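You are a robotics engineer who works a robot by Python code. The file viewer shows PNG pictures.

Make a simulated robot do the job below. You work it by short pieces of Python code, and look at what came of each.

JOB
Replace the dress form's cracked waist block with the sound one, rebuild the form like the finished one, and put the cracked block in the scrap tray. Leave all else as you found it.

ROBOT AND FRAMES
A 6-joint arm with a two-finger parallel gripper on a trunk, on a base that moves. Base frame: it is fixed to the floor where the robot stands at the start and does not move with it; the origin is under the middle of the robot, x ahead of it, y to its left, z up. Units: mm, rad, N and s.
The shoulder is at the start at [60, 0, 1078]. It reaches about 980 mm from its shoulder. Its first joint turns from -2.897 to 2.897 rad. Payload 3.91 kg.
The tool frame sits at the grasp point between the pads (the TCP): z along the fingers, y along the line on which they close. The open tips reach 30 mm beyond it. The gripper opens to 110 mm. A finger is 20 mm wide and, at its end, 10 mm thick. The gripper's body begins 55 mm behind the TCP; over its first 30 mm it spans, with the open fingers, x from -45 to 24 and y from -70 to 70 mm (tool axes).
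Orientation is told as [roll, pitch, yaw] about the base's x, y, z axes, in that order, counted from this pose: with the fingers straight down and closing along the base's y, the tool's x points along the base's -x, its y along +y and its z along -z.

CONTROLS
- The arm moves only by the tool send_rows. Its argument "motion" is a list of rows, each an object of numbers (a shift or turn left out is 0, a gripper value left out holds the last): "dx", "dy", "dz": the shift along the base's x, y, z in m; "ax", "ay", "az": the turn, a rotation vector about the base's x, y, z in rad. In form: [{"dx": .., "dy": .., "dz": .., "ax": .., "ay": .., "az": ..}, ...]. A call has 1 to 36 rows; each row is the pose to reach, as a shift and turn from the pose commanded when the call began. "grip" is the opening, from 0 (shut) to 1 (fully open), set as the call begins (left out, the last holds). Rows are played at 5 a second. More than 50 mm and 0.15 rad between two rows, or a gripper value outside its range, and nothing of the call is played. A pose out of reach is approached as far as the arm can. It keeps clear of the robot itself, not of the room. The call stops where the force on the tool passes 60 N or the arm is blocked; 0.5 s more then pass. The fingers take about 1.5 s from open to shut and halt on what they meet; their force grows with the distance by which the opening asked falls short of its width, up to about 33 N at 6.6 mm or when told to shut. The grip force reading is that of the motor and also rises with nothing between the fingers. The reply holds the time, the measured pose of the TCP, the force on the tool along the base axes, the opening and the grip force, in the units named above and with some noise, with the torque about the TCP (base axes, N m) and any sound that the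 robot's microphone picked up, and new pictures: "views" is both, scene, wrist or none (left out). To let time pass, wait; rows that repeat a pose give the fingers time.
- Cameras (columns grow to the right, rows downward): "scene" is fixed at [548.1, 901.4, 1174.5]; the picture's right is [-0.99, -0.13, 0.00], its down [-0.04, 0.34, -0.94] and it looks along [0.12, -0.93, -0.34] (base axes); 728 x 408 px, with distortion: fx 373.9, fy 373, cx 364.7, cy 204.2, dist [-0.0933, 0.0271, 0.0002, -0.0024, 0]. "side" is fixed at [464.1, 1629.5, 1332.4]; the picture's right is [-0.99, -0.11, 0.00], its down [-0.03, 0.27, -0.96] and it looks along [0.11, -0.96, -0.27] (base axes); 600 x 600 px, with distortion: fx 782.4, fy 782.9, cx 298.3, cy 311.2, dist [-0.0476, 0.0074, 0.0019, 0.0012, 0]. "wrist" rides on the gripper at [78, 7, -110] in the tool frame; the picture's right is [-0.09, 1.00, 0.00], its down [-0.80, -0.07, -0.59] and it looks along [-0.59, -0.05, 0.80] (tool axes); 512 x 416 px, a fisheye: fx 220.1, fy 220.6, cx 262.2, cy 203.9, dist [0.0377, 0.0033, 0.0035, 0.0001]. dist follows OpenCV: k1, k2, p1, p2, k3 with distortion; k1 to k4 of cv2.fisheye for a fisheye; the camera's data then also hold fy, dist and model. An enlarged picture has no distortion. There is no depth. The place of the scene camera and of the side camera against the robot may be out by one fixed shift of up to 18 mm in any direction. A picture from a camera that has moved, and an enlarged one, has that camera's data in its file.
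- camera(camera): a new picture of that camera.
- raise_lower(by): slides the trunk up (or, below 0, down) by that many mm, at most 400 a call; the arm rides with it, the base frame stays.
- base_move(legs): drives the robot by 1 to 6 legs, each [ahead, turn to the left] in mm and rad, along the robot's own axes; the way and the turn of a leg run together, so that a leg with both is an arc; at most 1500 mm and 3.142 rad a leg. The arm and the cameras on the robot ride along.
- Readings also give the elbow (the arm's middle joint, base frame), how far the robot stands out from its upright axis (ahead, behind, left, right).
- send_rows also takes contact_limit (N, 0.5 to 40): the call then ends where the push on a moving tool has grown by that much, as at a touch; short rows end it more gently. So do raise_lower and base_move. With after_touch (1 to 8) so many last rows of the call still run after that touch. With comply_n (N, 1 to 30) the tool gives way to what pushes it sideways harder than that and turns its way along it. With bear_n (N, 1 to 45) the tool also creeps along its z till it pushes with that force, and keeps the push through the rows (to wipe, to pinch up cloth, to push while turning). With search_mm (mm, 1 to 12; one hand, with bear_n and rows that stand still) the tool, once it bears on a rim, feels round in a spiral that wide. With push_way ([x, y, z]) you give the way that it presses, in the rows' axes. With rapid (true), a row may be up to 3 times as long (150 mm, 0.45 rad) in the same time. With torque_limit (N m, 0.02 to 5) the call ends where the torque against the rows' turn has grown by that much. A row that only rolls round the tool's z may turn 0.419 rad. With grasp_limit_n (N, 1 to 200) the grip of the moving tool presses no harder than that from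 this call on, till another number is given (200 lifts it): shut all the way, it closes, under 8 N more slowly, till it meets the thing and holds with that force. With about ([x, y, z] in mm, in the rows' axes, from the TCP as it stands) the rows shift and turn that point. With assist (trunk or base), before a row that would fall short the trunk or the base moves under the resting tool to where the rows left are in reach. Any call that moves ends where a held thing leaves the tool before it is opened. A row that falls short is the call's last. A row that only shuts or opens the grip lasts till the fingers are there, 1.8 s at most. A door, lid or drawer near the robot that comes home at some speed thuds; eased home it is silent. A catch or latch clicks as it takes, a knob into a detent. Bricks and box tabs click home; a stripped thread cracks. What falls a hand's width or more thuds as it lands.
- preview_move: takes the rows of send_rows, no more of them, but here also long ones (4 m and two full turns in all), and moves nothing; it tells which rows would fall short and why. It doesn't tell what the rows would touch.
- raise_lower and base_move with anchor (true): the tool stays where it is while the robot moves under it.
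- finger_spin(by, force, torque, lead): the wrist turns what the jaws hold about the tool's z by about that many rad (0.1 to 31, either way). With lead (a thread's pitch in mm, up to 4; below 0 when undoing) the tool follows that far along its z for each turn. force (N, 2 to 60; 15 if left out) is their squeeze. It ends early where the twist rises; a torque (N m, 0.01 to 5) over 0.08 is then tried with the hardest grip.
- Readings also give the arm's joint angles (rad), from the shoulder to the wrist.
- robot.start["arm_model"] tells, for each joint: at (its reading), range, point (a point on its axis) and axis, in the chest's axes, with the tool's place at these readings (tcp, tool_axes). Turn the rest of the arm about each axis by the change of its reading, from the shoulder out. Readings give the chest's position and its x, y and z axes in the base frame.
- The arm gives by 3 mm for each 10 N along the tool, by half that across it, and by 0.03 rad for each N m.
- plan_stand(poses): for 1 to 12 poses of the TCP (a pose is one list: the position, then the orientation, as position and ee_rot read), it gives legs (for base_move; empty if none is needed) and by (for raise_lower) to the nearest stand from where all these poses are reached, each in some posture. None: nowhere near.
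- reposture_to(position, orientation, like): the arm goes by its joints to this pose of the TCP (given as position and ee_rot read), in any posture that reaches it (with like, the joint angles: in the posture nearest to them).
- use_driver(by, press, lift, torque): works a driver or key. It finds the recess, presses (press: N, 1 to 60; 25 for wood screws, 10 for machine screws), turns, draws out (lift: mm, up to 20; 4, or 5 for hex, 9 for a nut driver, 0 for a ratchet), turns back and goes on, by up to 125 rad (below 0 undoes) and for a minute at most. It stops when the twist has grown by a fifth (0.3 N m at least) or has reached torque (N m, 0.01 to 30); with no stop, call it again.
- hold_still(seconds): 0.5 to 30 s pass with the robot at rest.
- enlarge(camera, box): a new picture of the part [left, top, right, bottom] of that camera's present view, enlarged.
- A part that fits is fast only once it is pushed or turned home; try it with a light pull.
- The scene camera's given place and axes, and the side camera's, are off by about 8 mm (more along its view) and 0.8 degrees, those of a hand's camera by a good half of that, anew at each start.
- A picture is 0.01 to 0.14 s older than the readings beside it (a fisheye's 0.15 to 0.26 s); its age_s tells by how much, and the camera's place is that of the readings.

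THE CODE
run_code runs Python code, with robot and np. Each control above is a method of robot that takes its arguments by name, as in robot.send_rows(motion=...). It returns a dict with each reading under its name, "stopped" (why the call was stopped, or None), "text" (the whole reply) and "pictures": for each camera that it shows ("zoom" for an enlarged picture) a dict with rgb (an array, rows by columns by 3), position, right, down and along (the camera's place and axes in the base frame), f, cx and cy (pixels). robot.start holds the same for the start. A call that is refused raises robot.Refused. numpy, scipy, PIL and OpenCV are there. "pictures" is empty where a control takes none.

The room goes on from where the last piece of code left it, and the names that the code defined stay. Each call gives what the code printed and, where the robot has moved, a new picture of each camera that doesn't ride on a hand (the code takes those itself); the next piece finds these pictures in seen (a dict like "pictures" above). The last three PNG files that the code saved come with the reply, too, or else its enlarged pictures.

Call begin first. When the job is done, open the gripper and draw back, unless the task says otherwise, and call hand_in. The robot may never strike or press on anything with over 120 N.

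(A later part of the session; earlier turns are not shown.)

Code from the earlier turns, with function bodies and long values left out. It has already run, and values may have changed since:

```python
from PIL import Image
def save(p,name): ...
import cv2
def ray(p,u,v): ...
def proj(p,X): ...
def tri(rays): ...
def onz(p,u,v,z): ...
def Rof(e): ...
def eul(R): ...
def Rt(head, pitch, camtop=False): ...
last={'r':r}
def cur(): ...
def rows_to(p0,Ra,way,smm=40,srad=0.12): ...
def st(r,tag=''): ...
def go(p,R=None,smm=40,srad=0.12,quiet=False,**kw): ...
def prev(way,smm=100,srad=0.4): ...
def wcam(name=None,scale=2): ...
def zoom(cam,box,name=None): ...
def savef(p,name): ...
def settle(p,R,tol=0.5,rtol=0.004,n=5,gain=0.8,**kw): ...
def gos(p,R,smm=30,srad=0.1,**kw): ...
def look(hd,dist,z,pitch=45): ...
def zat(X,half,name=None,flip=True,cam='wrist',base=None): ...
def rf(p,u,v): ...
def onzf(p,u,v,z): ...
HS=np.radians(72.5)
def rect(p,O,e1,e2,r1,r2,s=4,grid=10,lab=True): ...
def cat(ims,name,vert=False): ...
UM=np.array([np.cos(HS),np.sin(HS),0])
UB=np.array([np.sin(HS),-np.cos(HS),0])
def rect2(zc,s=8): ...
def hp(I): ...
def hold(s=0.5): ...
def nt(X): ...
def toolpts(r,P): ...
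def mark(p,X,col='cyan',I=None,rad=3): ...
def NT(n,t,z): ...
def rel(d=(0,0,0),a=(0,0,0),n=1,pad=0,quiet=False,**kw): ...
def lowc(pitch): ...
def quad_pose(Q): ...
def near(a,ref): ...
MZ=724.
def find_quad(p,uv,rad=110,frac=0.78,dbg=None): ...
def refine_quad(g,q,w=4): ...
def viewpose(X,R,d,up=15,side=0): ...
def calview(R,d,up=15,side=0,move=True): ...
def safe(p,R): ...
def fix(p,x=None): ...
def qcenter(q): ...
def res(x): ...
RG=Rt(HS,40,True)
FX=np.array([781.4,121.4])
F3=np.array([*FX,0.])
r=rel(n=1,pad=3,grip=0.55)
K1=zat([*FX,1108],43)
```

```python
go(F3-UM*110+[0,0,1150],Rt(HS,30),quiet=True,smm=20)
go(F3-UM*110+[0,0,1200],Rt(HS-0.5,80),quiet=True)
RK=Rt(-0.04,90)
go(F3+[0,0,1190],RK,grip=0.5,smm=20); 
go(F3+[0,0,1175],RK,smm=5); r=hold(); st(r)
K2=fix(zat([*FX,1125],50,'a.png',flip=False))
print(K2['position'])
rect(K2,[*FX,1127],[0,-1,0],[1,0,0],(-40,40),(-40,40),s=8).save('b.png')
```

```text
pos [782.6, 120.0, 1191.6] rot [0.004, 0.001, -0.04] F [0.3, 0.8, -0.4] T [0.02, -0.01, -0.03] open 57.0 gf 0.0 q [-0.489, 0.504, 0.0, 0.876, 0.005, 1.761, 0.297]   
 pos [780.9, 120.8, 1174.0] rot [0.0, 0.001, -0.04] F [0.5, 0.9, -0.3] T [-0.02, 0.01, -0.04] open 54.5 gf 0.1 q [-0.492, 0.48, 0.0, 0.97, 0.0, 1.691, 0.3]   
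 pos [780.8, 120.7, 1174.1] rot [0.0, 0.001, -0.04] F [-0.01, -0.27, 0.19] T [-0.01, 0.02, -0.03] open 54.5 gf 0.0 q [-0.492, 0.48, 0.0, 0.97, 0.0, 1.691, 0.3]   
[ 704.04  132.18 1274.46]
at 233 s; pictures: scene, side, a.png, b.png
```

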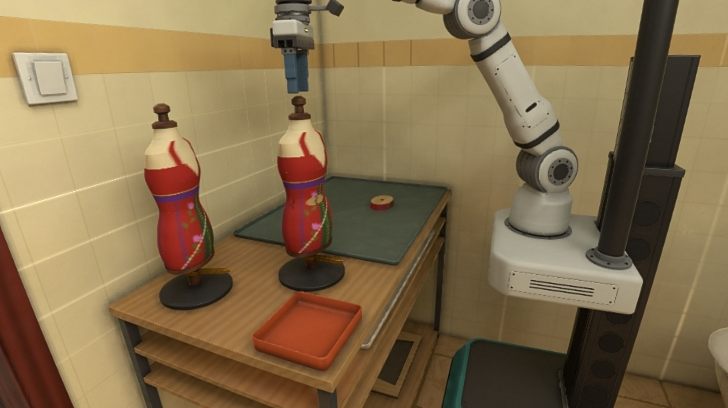

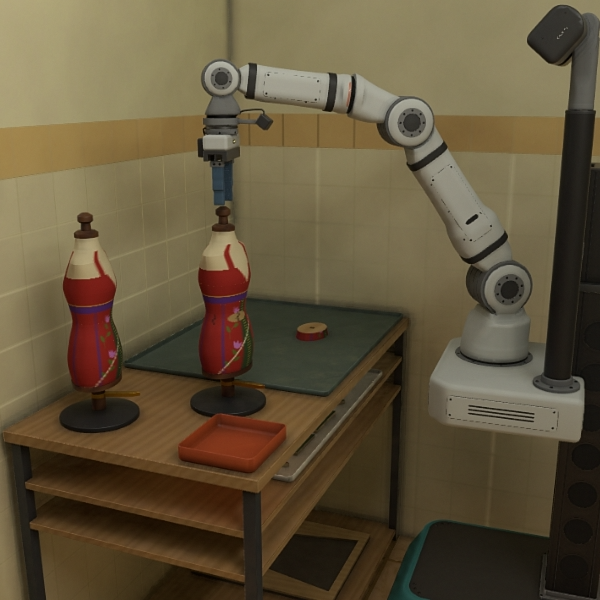

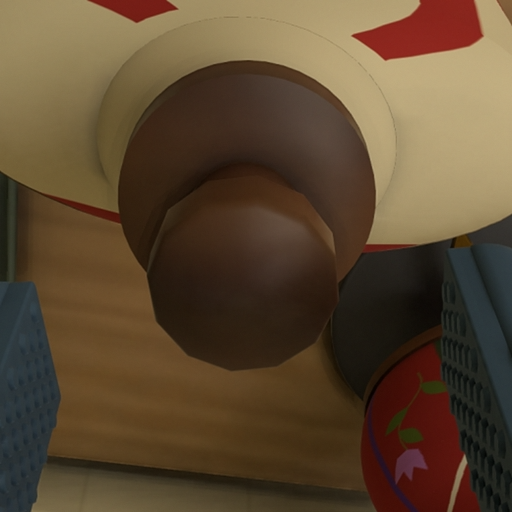

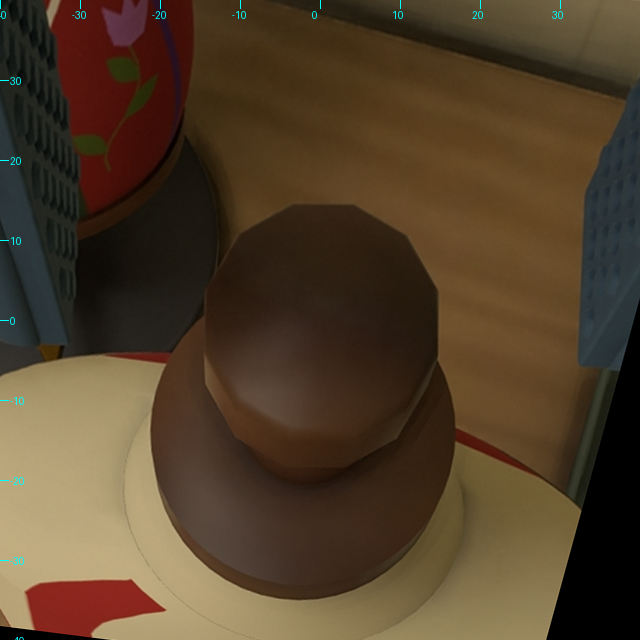

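```python
rel([0,0,-30],n=6,pad=2,grip=0.4)
zoom('scene',[250,60,370,128],'b.png')
K3=fix(zat([*FX,1125],50,'a.png',flip=False))
zoom('side',[185,165,265,245],'c.png')
```

```text
pos [781.7, 122.5, 1144.0] rot [0.0, 0.001, -0.04] F [0.45, 0.48, 0.02] T [0.02, -0.01, -0.02] open 43.8 gf 0.1 q [-0.492, 0.466, 0.0, 1.073, 0.0, 1.604, 0.3]
at 235 s; pictures: scene, side, b.png, a.png, c.png
```

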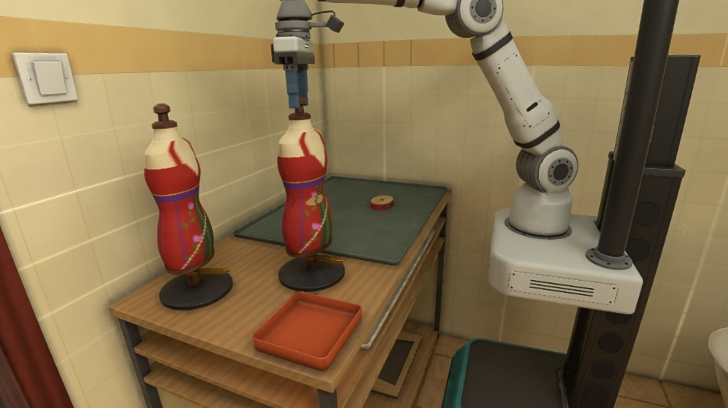

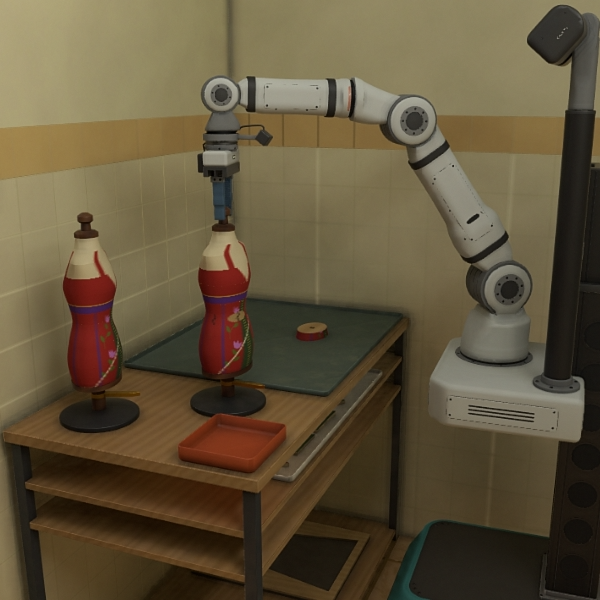

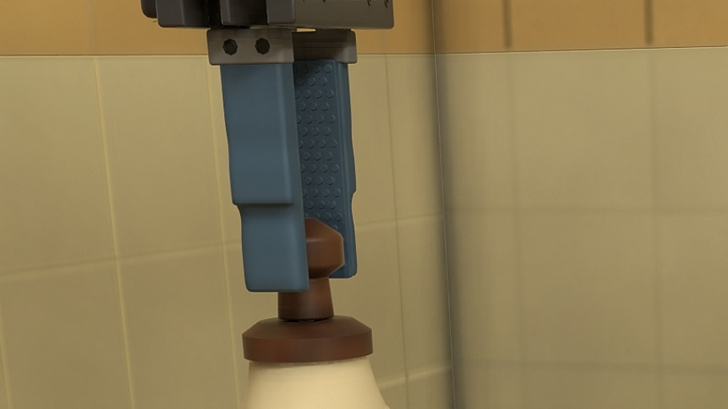

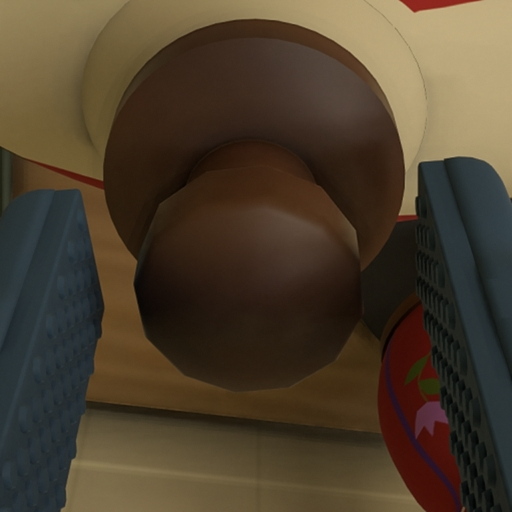

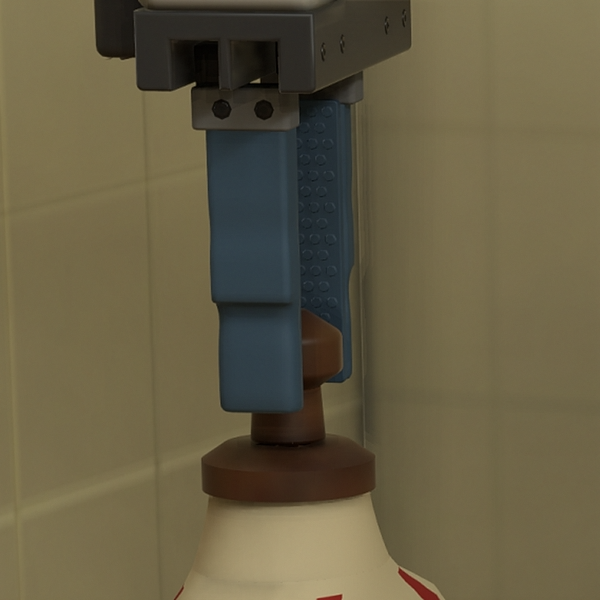

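```python
rel([0,-1.2,0],n=1,pad=2)
r=rel(n=1,pad=6,grip=0.0,grasp_limit_n=20); r=hold(1); st(r)
ref_side=zoom('side',[165,195,295,425])
r=rel(a=[0,0,0.3],n=10,torque_limit=0.2); print(r['text']); r=hold(1); st(r)
zoom('side',[165,195,295,425],'c.png'); save(ref_side,'b.png')
```

```text
pos [781.7, 120.3, 1143.1] rot [0.0, 0.001, -0.04] F [-0.03, 0.25, -0.4] T [0.01, 0.01, -0.02] open 43.8 gf 0.0 q [-0.49, 0.466, 0.0, 1.075, 0.0, 1.6, 0.298]   
 pos [782.6, 120.0, 1144.4] rot [0.001, 0.0, -0.04] F [1.21, 1.74, 0.77] T [0.01, -0.05, 0.0] open 28.7 gf 18.1 q [-0.49, 0.464, 0.0, 1.073, 0.002, 1.6, 0.298]   
 pos [782.6, 120.0, 1144.4] rot [0.001, 0.0, -0.04] F [2.21, 2.84, 0.89] T [0.02, -0.02, 0.01] open 28.7 gf 17.8 q [-0.49, 0.464, 0.0, 1.073, 0.002, 1.6, 0.298]   
 pos [782.3, 120.1, 1144.4] rot [0.003, -0.002, -0.021] F [-1.3, -1.7, 0.3] T [-0.03, 0.03, 0.19] open 28.7 gf 17.6 q [-0.49, 0.464, 0.0, 1.075, 0.002, 1.599, 0.279] STOP stopped in row 3: the torque grew by the amount asked; the commanded pose is now the measured one 
time_s: 239.6
position: [782.3, 120.1, 1144.4]
ee_rot: [0.003, -0.002, -0.021]
force: [-1.3, -1.7, 0.3]
wrist_torque: [-0.03, 0.03, 0.19]
opening: 28.7
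grip_force: 17.6
joint angles: [-0.49, 0.464, 0.0, 1.075, 0.002, 1.599, 0.279]
elbow: [423.5, 29.0, 1300.0]
joints allow a turn about the tool's z of: [2.618, -3.142]
trunk travel left (down, up): [-384.0, 226.0]
robot x, y, heading: [163.1, -12.6, -0.239]
stands out: [626.0, 260.0, 334.0, 263.0]
chest position: [160.5, -14.7, 959.1]
chest axes: [[0.9728, -0.2314, 0.0], [0.2314, 0.9728, 0.0], [0.0, 0.0, 1.0]]
stopped in row 3: the torque grew by the amount asked; the commanded pose is now the measured one
 pos [782.3, 120.1, 1144.4] rot [0.001, -0.002, -0.024] F [-1.16, -0.16, 0.57] T [-0.01, 0.06, 0.17] open 28.7 gf 17.5 q [-0.49, 0.464, 0.0, 1.075, 0.002, 1.599, 0.279]
at 241 s; pictures: scene, side, c.png, b.png
```

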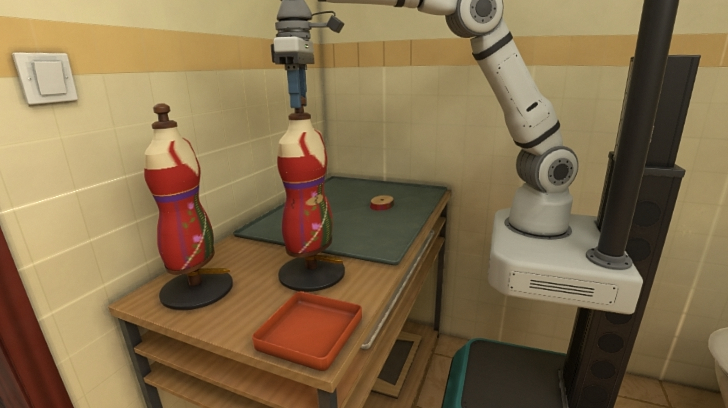

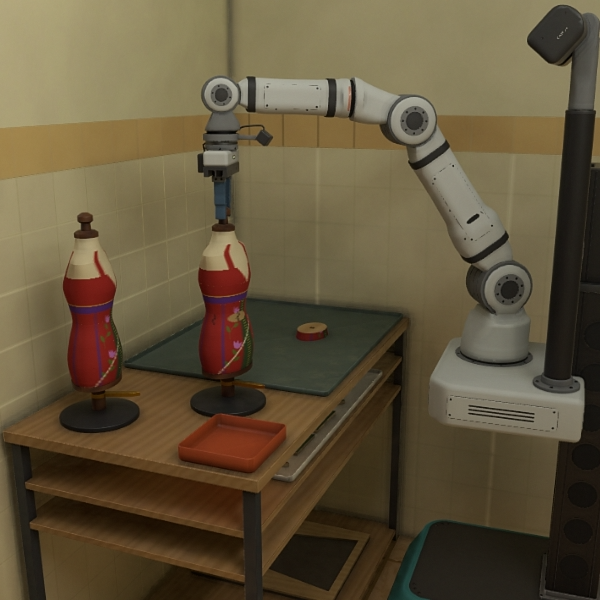

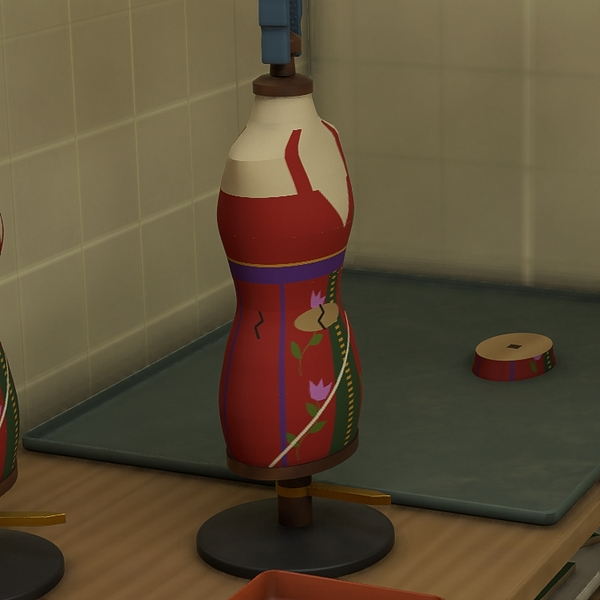

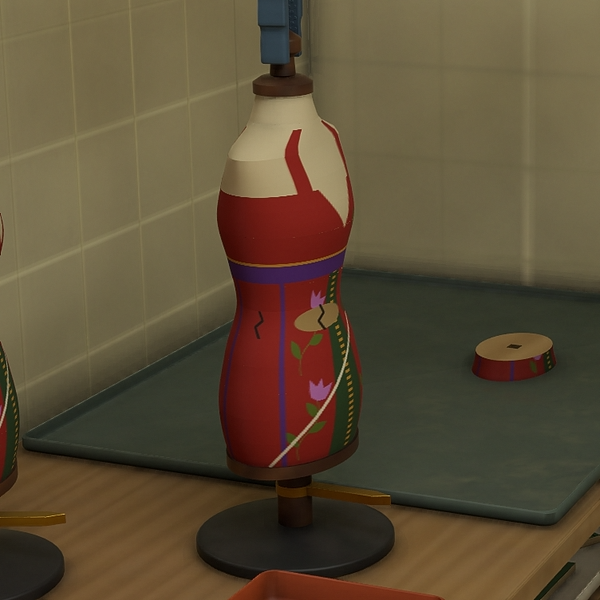

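```python
def sh(a,b,box):
    ga=cv2.cvtColor(a['rgb'],cv2.COLOR_RGB2GRAY)[box[1]:box[3],box[0]:box[2]].astype(np.float32); gb=cv2.cvtColor(b['rgb'],cv2.COLOR_RGB2GRAY)[box[1]:box[3],box[0]:box[2]].astype(np.float32)
    s,q=cv2.phaseCorrelate(ga,gb,cv2.createHanningWindow(ga.shape[::-1],cv2.CV_32F)); return np.round(s,2)
for i in range(8):
    r=rel(a=[0,0,0.012],n=1,pad=3)
    z=zoom('side',[165,195,295,425]); print('  shift of painted front',sh(ref_side,z,(275,280,345,440)))
    if abs(r['wrist_torque'][2])>0.4: break
save(z,'a.png')
```

```text
pos [782.3, 120.1, 1144.4] rot [-0.001, -0.001, -0.022] F [-0.41, -0.04, 0.85] T [-0.03, -0.02, 0.06] open 28.7 gf 18.2 q [-0.49, 0.464, 0.0, 1.075, 0.002, 1.6, 0.279]   
  shift of painted front [-0.01  0.01]
 pos [782.5, 120.1, 1144.4] rot [0.001, -0.001, -0.01] F [-3.56, -0.35, -1.25] T [0.05, 0.05, -0.23] open 28.7 gf 18.0 q [-0.49, 0.468, 0.0, 1.068, 0.002, 1.606, 0.269]   
  shift of painted front [-0.04  0.01]
 pos [782.4, 120.1, 1144.4] rot [0.001, -0.005, -0.002] F [-0.41, -0.17, -1.86] T [0.0, -0.02, -0.25] open 28.7 gf 18.0 q [-0.49, 0.463, 0.0, 1.079, 0.0, 1.595, 0.258]   
  shift of painted front [-0.05  0.01]
 pos [782.5, 120.1, 1144.4] rot [0.002, -0.007, 0.008] F [-0.47, 0.07, 0.59] T [0.01, -0.01, -0.23] open 28.4 gf 17.7 q [-0.49, 0.463, 0.0, 1.079, 0.0, 1.595, 0.248]   
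  shift of painted front [-0.01  0.01]
 pos [782.6, 120.1, 1144.4] rot [0.003, -0.007, 0.02] F [0.28, 0.08, 0.65] T [0.03, 0.0, -0.22] open 28.4 gf 18.1 q [-0.49, 0.463, 0.0, 1.077, 0.0, 1.595, 0.237]   
  shift of painted front [0. 0.]
 pos [782.8, 120.1, 1144.4] rot [0.001, -0.007, 0.033] F [-0.25, 0.32, 0.48] T [0.02, -0.01, -0.27] open 28.4 gf 17.9 q [-0.49, 0.464, 0.0, 1.077, 0.002, 1.595, 0.223]   
  shift of painted front [-0.02 -0.01]
 pos [782.9, 120.1, 1144.4] rot [0.002, -0.003, 0.046] F [0.09, 0.16, 0.81] T [-0.02, 0.02, -0.22] open 28.4 gf 18.0 q [-0.49, 0.464, 0.0, 1.075, 0.002, 1.595, 0.211]   
  shift of painted front [-0.01 -0.02]
 pos [783.1, 120.1, 1144.4] rot [0.001, -0.004, 0.061] F [-0.91, -0.03, -1.81] T [-0.02, 0.04, -0.24] open 28.4 gf 17.9 q [-0.49, 0.466, 0.0, 1.072, 0.002, 1.599, 0.199]   
  shift of painted front [0.01 0.02]
at 248 s; pictures: scene, side, a.png
```

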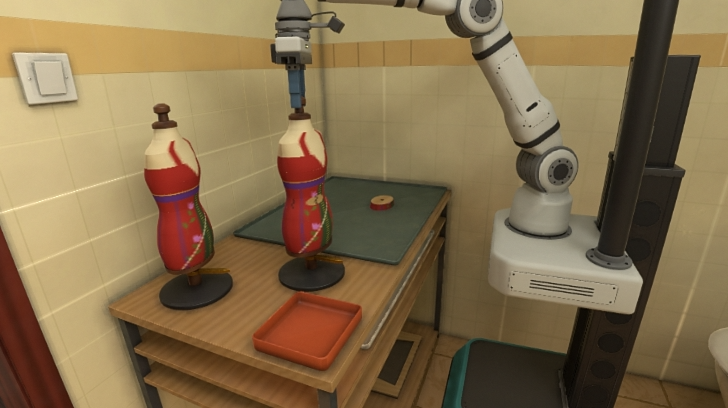

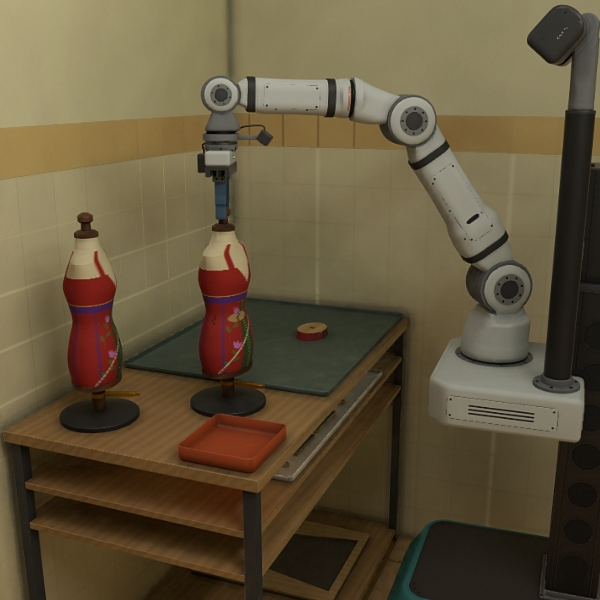

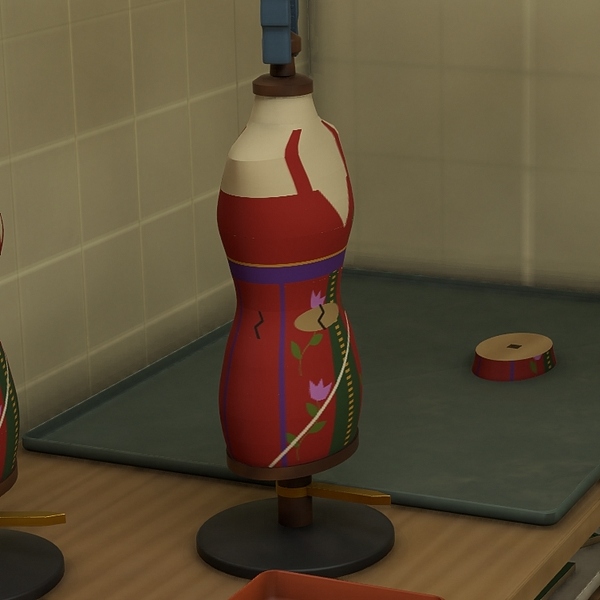

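```python
k0=zoom('wrist',[212,150,312,250])
for i in range(4):
    r=rel(a=[0,0,0.065],n=3,pad=3)
k1=zoom('wrist',[212,150,312,250])
cat([Image.fromarray(k['rgb']).point(lambda v:min(255,int(v*1.8))) for k in (k0,k1)],'a.png')
```

```text
pos [783.1, 120.2, 1144.4] rot [0.004, -0.007, 0.123] F [1.7, 0.88, 0.73] T [0.01, -0.02, -0.17] open 28.4 gf 17.7 q [-0.49, 0.463, 0.0, 1.077, 0.002, 1.593, 0.134]   
 pos [782.4, 120.1, 1144.4] rot [0.002, -0.006, 0.192] F [-0.24, 0.0, 2.59] T [0.02, -0.02, -0.23] open 28.5 gf 17.7 q [-0.49, 0.464, 0.0, 1.077, 0.002, 1.595, 0.065]   
 pos [782.1, 120.1, 1144.3] rot [0.002, -0.007, 0.255] F [2.01, 0.89, 1.25] T [0.03, -0.06, -0.21] open 28.5 gf 17.6 q [-0.49, 0.461, 0.0, 1.08, 0.002, 1.593, 0.002]   
 pos [781.4, 120.4, 1143.8] rot [0.003, -0.007, 0.321] F [1.32, 0.48, 1.03] T [0.0, -0.02, -0.2] open 28.5 gf 17.7 q [-0.49, 0.459, 0.0, 1.084, 0.002, 1.592, -0.065]
at 253 s; pictures: scene, side, a.png
```

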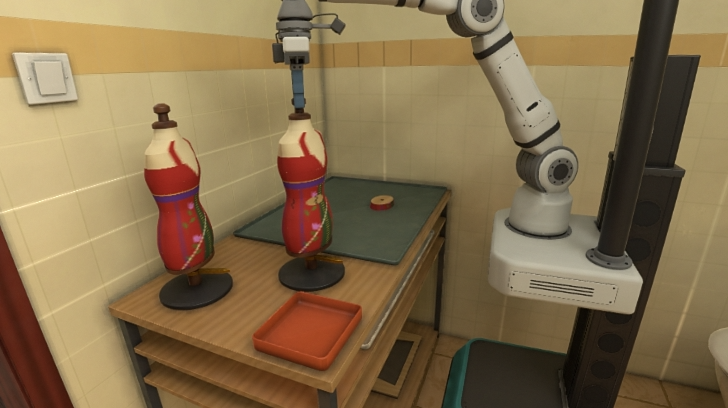

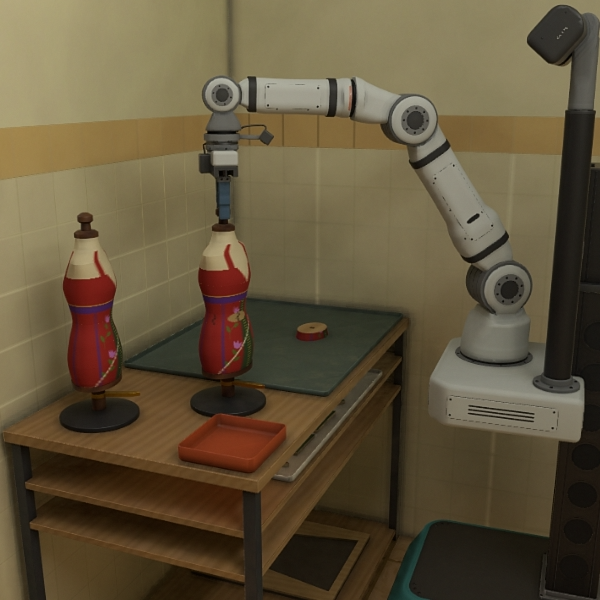

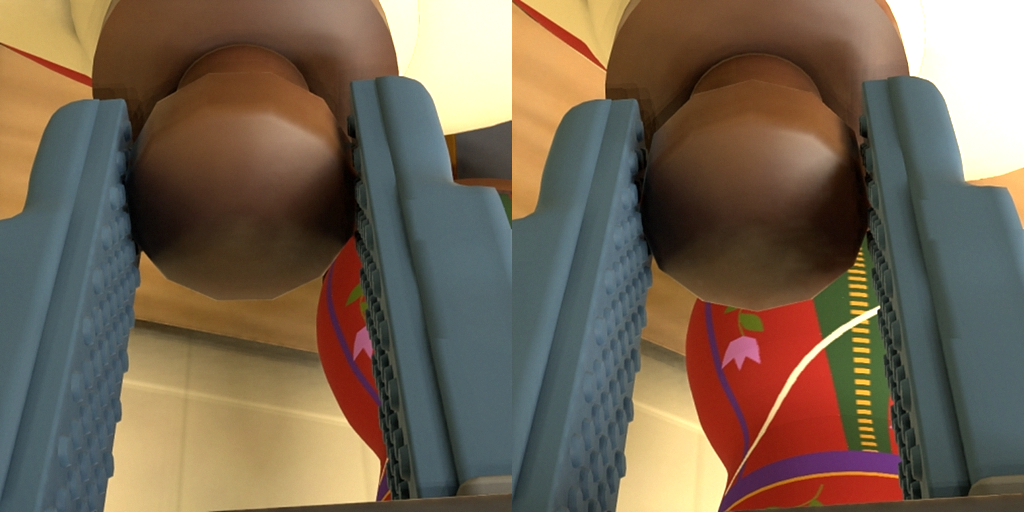

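```python
r=rel(n=1,pad=3,grip=0.4,grasp_limit_n=200)
r=rel([0.6,0.2,0],a=[0,0,-0.36],n=4,pad=2)
r=rel(n=1,pad=6,grip=0.0); r=hold(1); st(r)
k0=zoom('wrist',[212,150,312,250])
for i in range(8):
    r=rel(a=[0,0,0.033],n=2,pad=3)
    if abs(r['wrist_torque'][2])>0.6: break
k1=zoom('wrist',[212,150,312,250])
z=zoom('side',[165,195,295,425]); print('  shift of painted front',sh(ref_side,z,(275,280,345,440)))
cat([Image.fromarray(k['rgb']).point(lambda v:min(255,int(v*1.8))) for k in (k0,k1)],'a.png')
```

```text
pos [781.5, 121.1, 1144.3] rot [0.001, -0.007, 0.324] F [0.43, 0.11, 0.0] T [-0.02, 0.02, 0.03] open 44.4 gf 0.1 q [-0.49, 0.457, 0.0, 1.084, 0.002, 1.592, -0.07]   
 pos [782.0, 121.0, 1145.2] rot [0.001, -0.006, -0.038] F [0.04, 0.16, -0.53] T [0.01, 0.0, -0.01] open 44.4 gf 0.0 q [-0.492, 0.464, 0.0, 1.077, -0.002, 1.593, 0.297]   
 pos [782.2, 120.9, 1145.6] rot [0.0, -0.009, -0.032] F [1.87, 0.19, 0.01] T [-0.02, -0.05, -0.07] open 28.2 gf 33.2 q [-0.492, 0.464, 0.0, 1.077, -0.002, 1.593, 0.29]   
 pos [782.2, 120.9, 1145.6] rot [0.0, -0.009, -0.03] F [2.63, 0.07, -0.04] T [0.0, -0.07, -0.06] open 28.2 gf 33.7 q [-0.492, 0.464, 0.0, 1.077, -0.002, 1.593, 0.29]   
 pos [782.2, 121.0, 1145.6] rot [0.002, -0.007, -0.01] F [2.78, -1.32, -0.51] T [0.03, -0.03, -0.3] open 28.2 gf 33.4 q [-0.492, 0.463, 0.0, 1.077, -0.002, 1.593, 0.269]   
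 pos [782.3, 121.1, 1145.6] rot [0.002, -0.003, 0.024] F [2.75, -2.04, 0.02] T [-0.01, -0.1, -0.34] open 28.2 gf 33.5 q [-0.492, 0.466, 0.0, 1.073, 0.0, 1.599, 0.236]   
 pos [782.3, 121.0, 1145.6] rot [0.001, -0.005, 0.054] F [2.23, -0.11, -0.03] T [0.01, -0.05, -0.33] open 28.2 gf 32.6 q [-0.49, 0.466, 0.0, 1.073, 0.0, 1.597, 0.204]   
 pos [782.3, 121.1, 1145.7] rot [0.002, -0.004, 0.087] F [2.69, 0.55, 0.33] T [0.02, -0.06, -0.29] open 28.2 gf 32.6 q [-0.49, 0.464, 0.0, 1.075, 0.002, 1.597, 0.169]   
 pos [782.2, 121.0, 1145.7] rot [0.004, -0.005, 0.122] F [2.35, 2.22, 0.15] T [-0.01, -0.03, -0.25] open 28.2 gf 32.9 q [-0.49, 0.464, 0.0, 1.075, 0.003, 1.595, 0.136]   
 pos [782.2, 121.1, 1145.7] rot [0.004, -0.006, 0.153] F [2.23, 2.4, -0.29] T [0.02, -0.03, -0.21] open 28.2 gf 33.4 q [-0.489, 0.464, 0.0, 1.077, 0.003, 1.593, 0.103]   
 pos [782.2, 121.2, 1145.7] rot [0.004, -0.009, 0.188] F [2.52, 0.69, -0.12] T [-0.03, -0.07, -0.25] open 28.2 gf 33.2 q [-0.49, 0.463, 0.0, 1.077, 0.003, 1.593, 0.068]   
 pos [782.2, 121.2, 1145.7] rot [0.004, -0.007, 0.228] F [2.53, 2.67, -0.03] T [0.01, -0.02, -0.18] open 28.2 gf 33.2 q [-0.489, 0.463, 0.0, 1.079, 0.005, 1.592, 0.028]   
  shift of painted front [ 0.08 -0.02]
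at 267 s; pictures: scene, side, a.png
```

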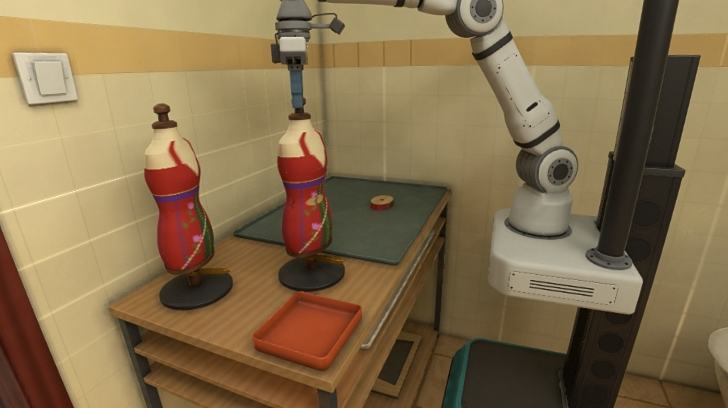

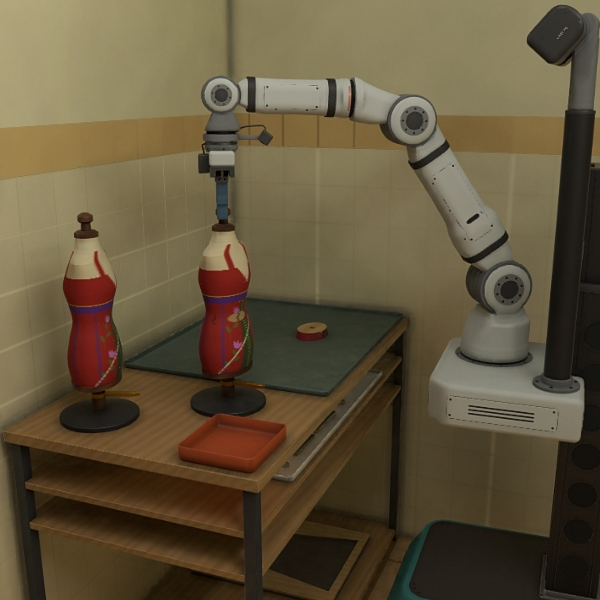

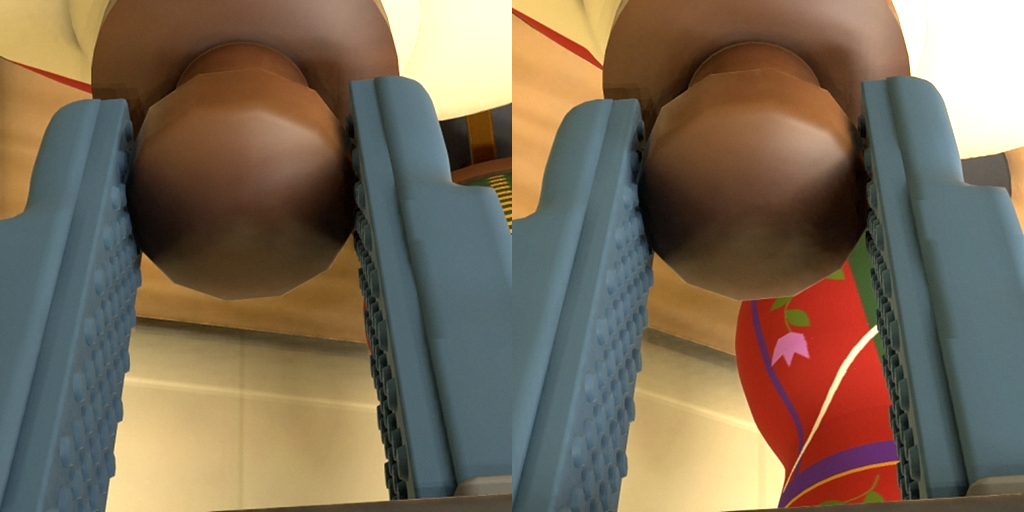

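```python
def Fm(r): return np.array(r.get('mean force',r['force']),float)
g0=zoom('side',[198,195,248,245])
dzs=0
for i in range(9):
    F=Fm(last['r']); d=np.clip(F*[0.12,0.12,0.2],-0.6,0.6)+[0,0,0.03]; dzs+=d[2]
    r=rel(d,a=[0,0,0.2],n=2,pad=3)
print(dzs)
g1=zoom('side',[198,195,248,245])
cat([Image.fromarray(k['rgb']).point(lambda v:min(255,int(v*1.5))) for k in (g0,g1)],'a.png')
```

```text
pos [782.1, 121.5, 1145.7] rot [0.004, -0.004, 0.426] F [1.76, 0.9, 0.23] T [0.03, -0.07, -0.04] open 28.2 gf 33.2 q [-0.49, 0.466, 0.0, 1.073, 0.005, 1.597, -0.169]   
 pos [782.9, 122.0, 1143.3] rot [0.006, -0.002, 0.632] F [-1.08, 2.18, 0.16] T [0.0, -0.02, -0.07] open 28.2 gf 32.4 q [-0.489, 0.468, 0.0, 1.07, 0.007, 1.602, -0.375]   
 pos [782.8, 122.2, 1143.3] rot [0.004, -0.004, 0.832] F [-1.26, 2.59, -0.05] T [-0.01, -0.08, -0.06] open 28.2 gf 33.2 q [-0.489, 0.469, 0.0, 1.068, 0.007, 1.604, -0.578]   
 pos [782.5, 122.4, 1143.3] rot [0.006, -0.006, 1.03] F [-1.18, 2.86, 0.09] T [0.02, -0.08, -0.03] open 28.2 gf 33.0 q [-0.49, 0.469, 0.0, 1.068, 0.007, 1.606, -0.775]   
 pos [782.5, 122.0, 1143.9] rot [0.005, -0.008, 1.23] F [0.86, 3.11, 0.09] T [-0.02, -0.03, -0.04] open 28.2 gf 32.7 q [-0.49, 0.468, 0.0, 1.07, 0.009, 1.604, -0.974]   
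 pos [782.3, 122.1, 1144.0] rot [0.005, -0.008, 1.43] F [-1.31, 2.16, -0.24] T [0.01, -0.03, -0.02] open 28.2 gf 32.6 q [-0.49, 0.469, 0.0, 1.068, 0.009, 1.607, -1.175]   
 pos [782.1, 122.2, 1144.0] rot [0.007, -0.004, 1.633] F [-4.25, 0.0, 0.33] T [0.0, -0.07, -0.03] open 28.2 gf 32.9 q [-0.49, 0.471, 0.0, 1.065, 0.007, 1.611, -1.374]   
 pos [781.7, 122.1, 1143.4] rot [0.008, -0.004, 1.828] F [-2.15, -2.37, -0.06] T [0.07, -0.01, -0.04] open 28.2 gf 33.5 q [-0.494, 0.471, 0.0, 1.065, 0.003, 1.613, -1.571]   
 pos [781.5, 122.1, 1143.4] rot [0.005, -0.003, 2.031] F [-3.12, -3.28, 0.31] T [-0.02, 0.04, -0.03] open 28.2 gf 33.2 q [-0.494, 0.471, 0.0, 1.065, 0.002, 1.613, -1.773]   
0.374
at 277 s; pictures: scene, side, a.png
```

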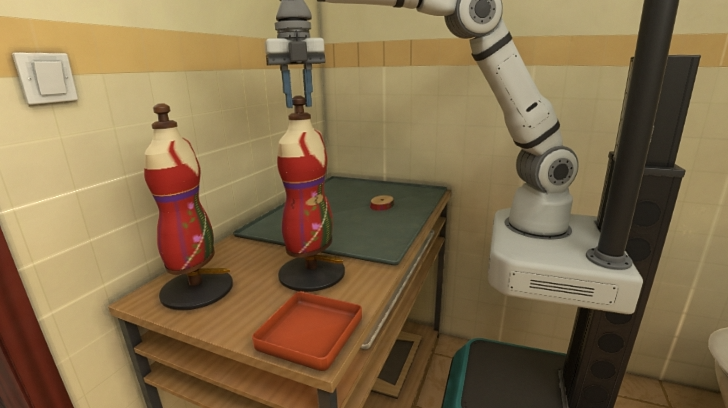

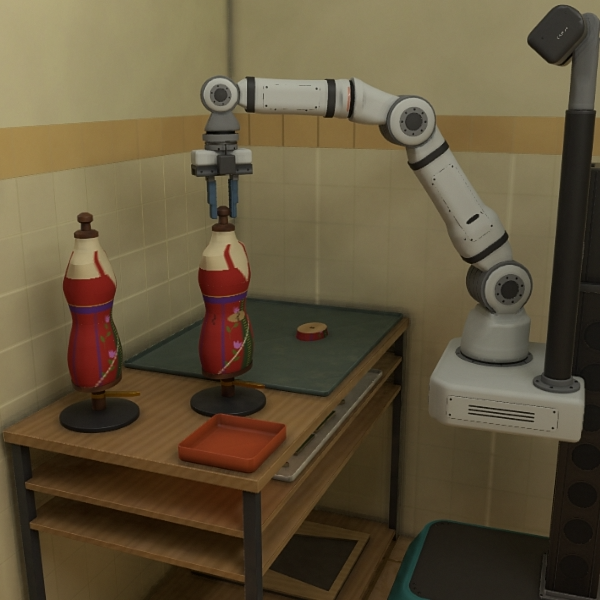

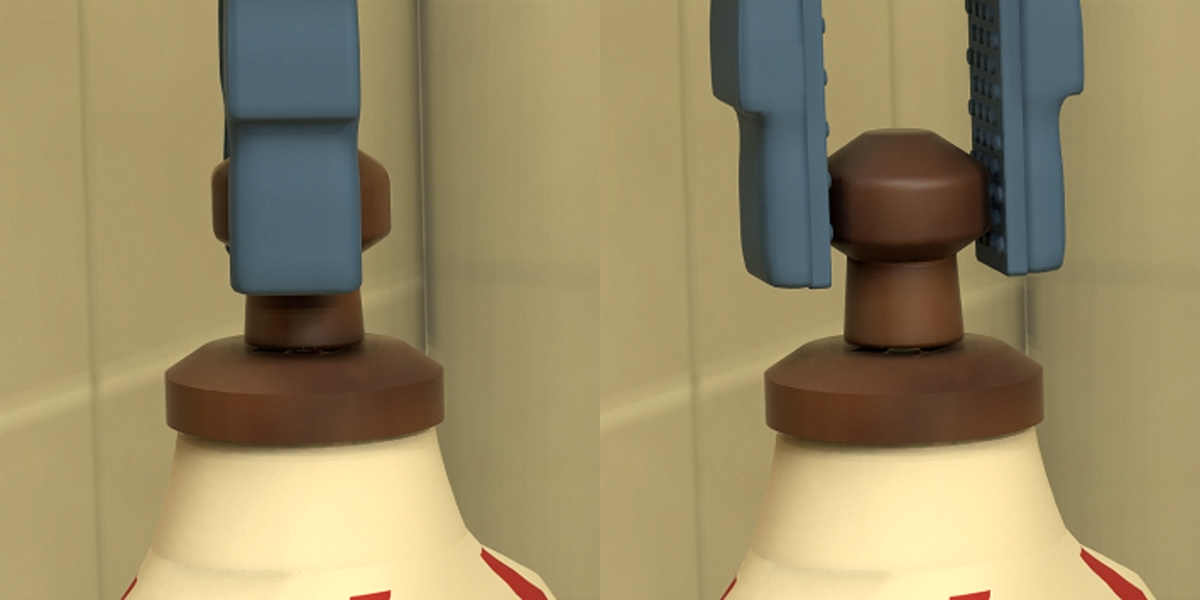

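```python
r=rel(n=1,pad=3,grip=0.4)
r=rel([0.0,-0.7,0],a=[0,0,-1.6],n=12,pad=2)
r=robot.finger_spin(by=-6.3,force=15,lead=-1.25); last['r']=r; print(r['text'])
g2=zoom('side',[198,195,248,245]); save(g2,'a.png')
```

```text
pos [781.5, 122.0, 1143.1] rot [0.005, -0.003, 2.031] F [-0.07, -0.06, -0.17] T [-0.01, -0.03, -0.01] open 44.0 gf 0.1 q [-0.494, 0.469, 0.0, 1.068, 0.002, 1.609, -1.773]   
 pos [781.0, 122.6, 1144.0] rot [0.003, -0.002, 0.431] F [-0.21, -0.24, -0.06] T [-0.03, 0.01, 0.02] open 44.0 gf 0.0 q [-0.492, 0.466, 0.0, 1.07, 0.005, 1.602, -0.173]   
time_s: 315.9
position: [783.5, 119.6, 1145.3]
ee_rot: [0.006, -0.008, 0.447]
force: [-0.3, -0.3, -0.1]
mean force: [-0.57, -0.12, 0.18]
wrist_torque: [-0.01, 0.0, 0.02]
opening: 44.4
grip_force: 0.0
joint angles: [-0.489, 0.468, 0.0, 1.065, 0.009, 1.602, -0.192]
elbow: [424.6, 26.5, 1298.1]
trunk travel left (down, up): [-384.0, 226.0]
robot x, y, heading: [163.1, -12.6, -0.239]
stands out: [629.0, 260.0, 333.0, 263.0]
chest position: [160.7, -14.7, 959.1]
chest axes: [[0.9728, -0.2314, -0.0002], [0.2314, 0.9728, -0.0001], [0.0002, 0.0, 1.0]]
fingers rolled: -6.301
strokes: 4
at 316 s; pictures: scene, side, a.png
```

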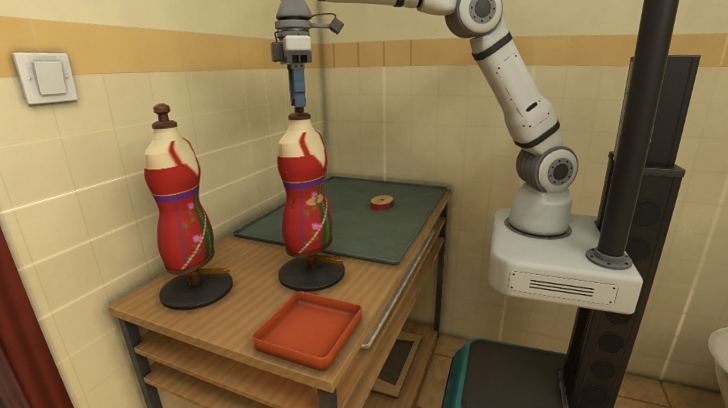

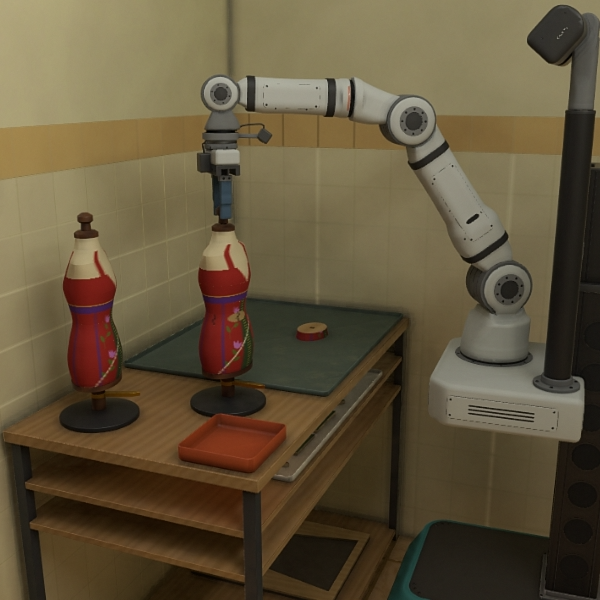

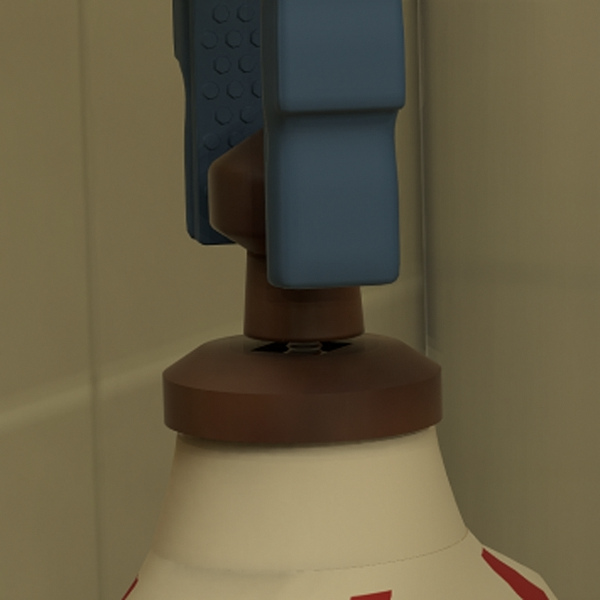

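```python
r=robot.finger_spin(by=-19,force=15,lead=-1.0); last['r']=r; print(r['text'])
g2=zoom('side',[198,195,248,245]); save(g2,'a.png')
```

```text
time_s: 388.5
position: [780.7, 121.9, 1153.6]
ee_rot: [-0.009, 0.0, 2.888]
force: [-0.1, 0.8, 0.9]
wrist_torque: [-0.02, -0.03, 0.01]
opening: 28.5
grip_force: 13.2
joint angles: [-0.489, 0.463, 0.0, 1.051, 0.007, 1.623, -2.632]
elbow: [422.5, 26.8, 1299.3]
trunk travel left (down, up): [-384.0, 226.0]
robot x, y, heading: [163.1, -12.6, -0.239]
stands out: [675.0, 260.0, 330.0, 263.0]
chest position: [160.7, -14.7, 959.1]
chest axes: [[0.9728, -0.2314, -0.0002], [0.2314, 0.9728, -0.0001], [0.0002, 0.0, 1.0]]
fingers rolled: -18.151
strokes: 7
stopped: it has come off its thread and is still held
at 389 s; pictures: scene, side, a.png
```

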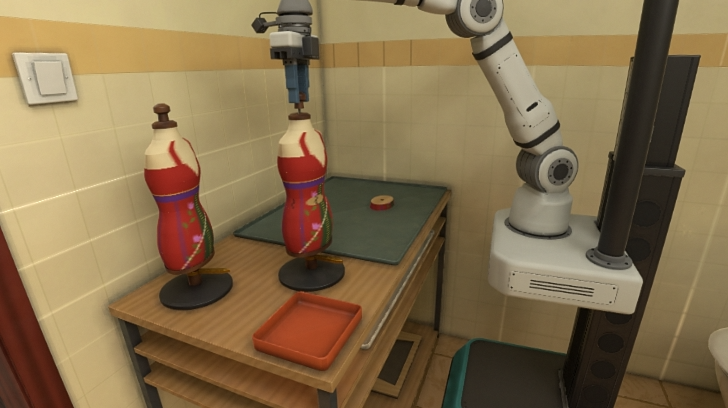

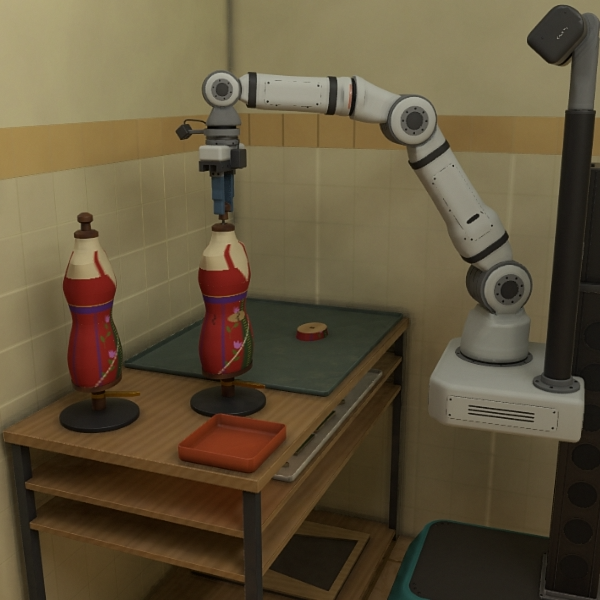

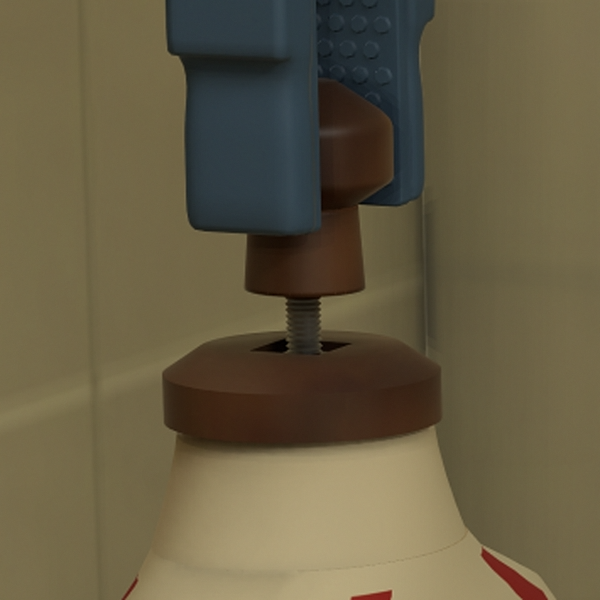

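```python
knob_off=cur(); KOFF=zoom('wrist',[212,130,312,230])
r=rel([0,0,14],n=7,contact_limit=4,pad=1)
g3=zoom('side',[198,185,248,235]); save(g3,'a.png')
zoom('wrist',[202,100,322,220],'b.png')
```

```text
pos [781.0, 120.9, 1168.5] rot [-0.009, 0.0, 2.888] F [0.2, 0.4, 0.1] T [-0.01, -0.01, 0.0] open 28.1 gf 31.3 q [-0.489, 0.475, 0.0, 0.991, 0.007, 1.67, -2.632]
at 390 s; pictures: scene, side, a.png, b.png
```

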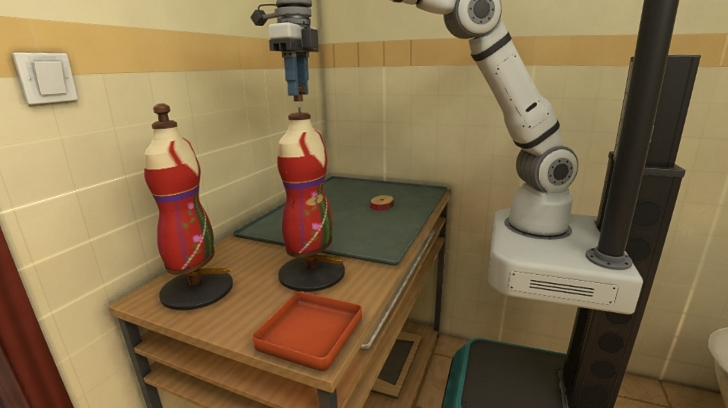

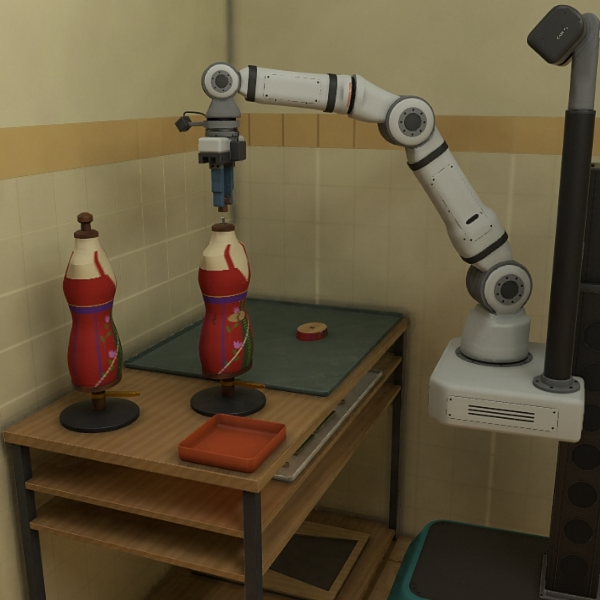

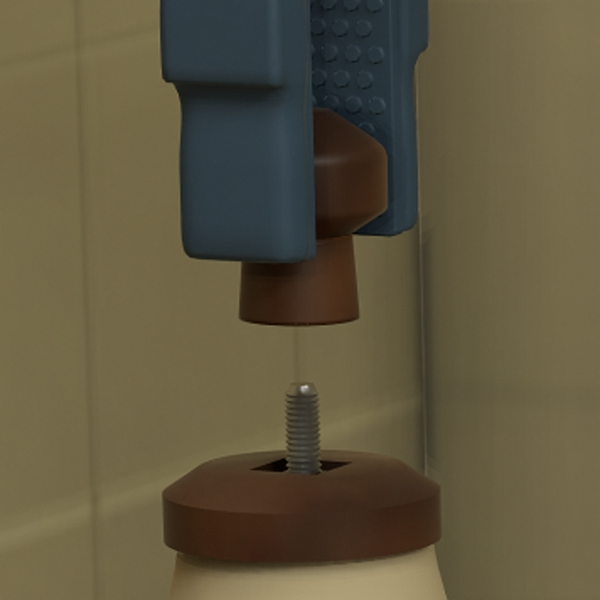

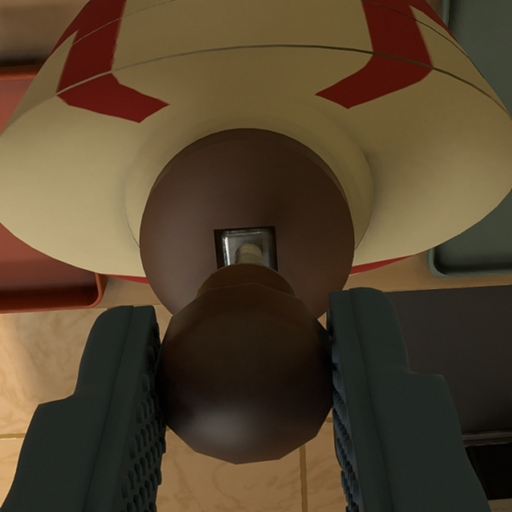

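```python
rel([0,0,25],n=3)
p,_=cur()
go(p+[-60,-200,0],Rt(1.4,90),quiet=True)
go([640,-300,1050],Rt(-0.2,90),quiet=True)
KN=NT(680,-375,MZ); RKN=Rt(HS,90,True)
go(KN+[0,0,140],RKN,quiet=True)
gos(KN+[0,0,55],RKN,smm=15)
r=rel([0,0,-22],n=18,contact_limit=2.0); r=hold(); st(r); knob_down=cur()
zat(KN+[0,0,25],25,'a.png',flip=False,cam='side')
```

```text
pos [782.4, 120.4, 1191.3] rot [-0.009, 0.0, 2.888] F [0.3, 0.0, -1.0] T [0.03, 0.0, 0.0] open 28.1 gf 31.6 q [-0.489, 0.499, 0.0, 0.887, 0.007, 1.751, -2.632]   
 pos [566.3, -534.6, 779.8] rot [-0.003, 0.001, -1.869] F [0.4, -0.5, 0.1] T [-0.01, 0.04, 0.03] open 28.1 gf 31.6 q [0.737, 0.81, 0.0, 1.504, -0.002, 0.829, 0.901]   
 pos [565.3, -532.7, 766.5] rot [-0.002, -0.001, -1.869] F [0.2, -0.7, 0.9] T [0.0, 0.01, 0.01] open 28.1 gf 31.7 q [0.737, 0.829, 0.0, 1.51, -0.002, 0.805, 0.901] STOP stopped in row 13: the force on the tool changed by as much as was asked; the commanded pose now lies on the row's line, as far along as the tool got 
 pos [565.3, -532.7, 766.5] rot [-0.002, -0.001, -1.869] F [-0.15, 0.06, 0.91] T [-0.03, 0.0, 0.02] open 28.1 gf 31.6 q [0.737, 0.829, 0.0, 1.51, -0.002, 0.805, 0.901]
at 409 s; pictures: scene, side, a.png
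```

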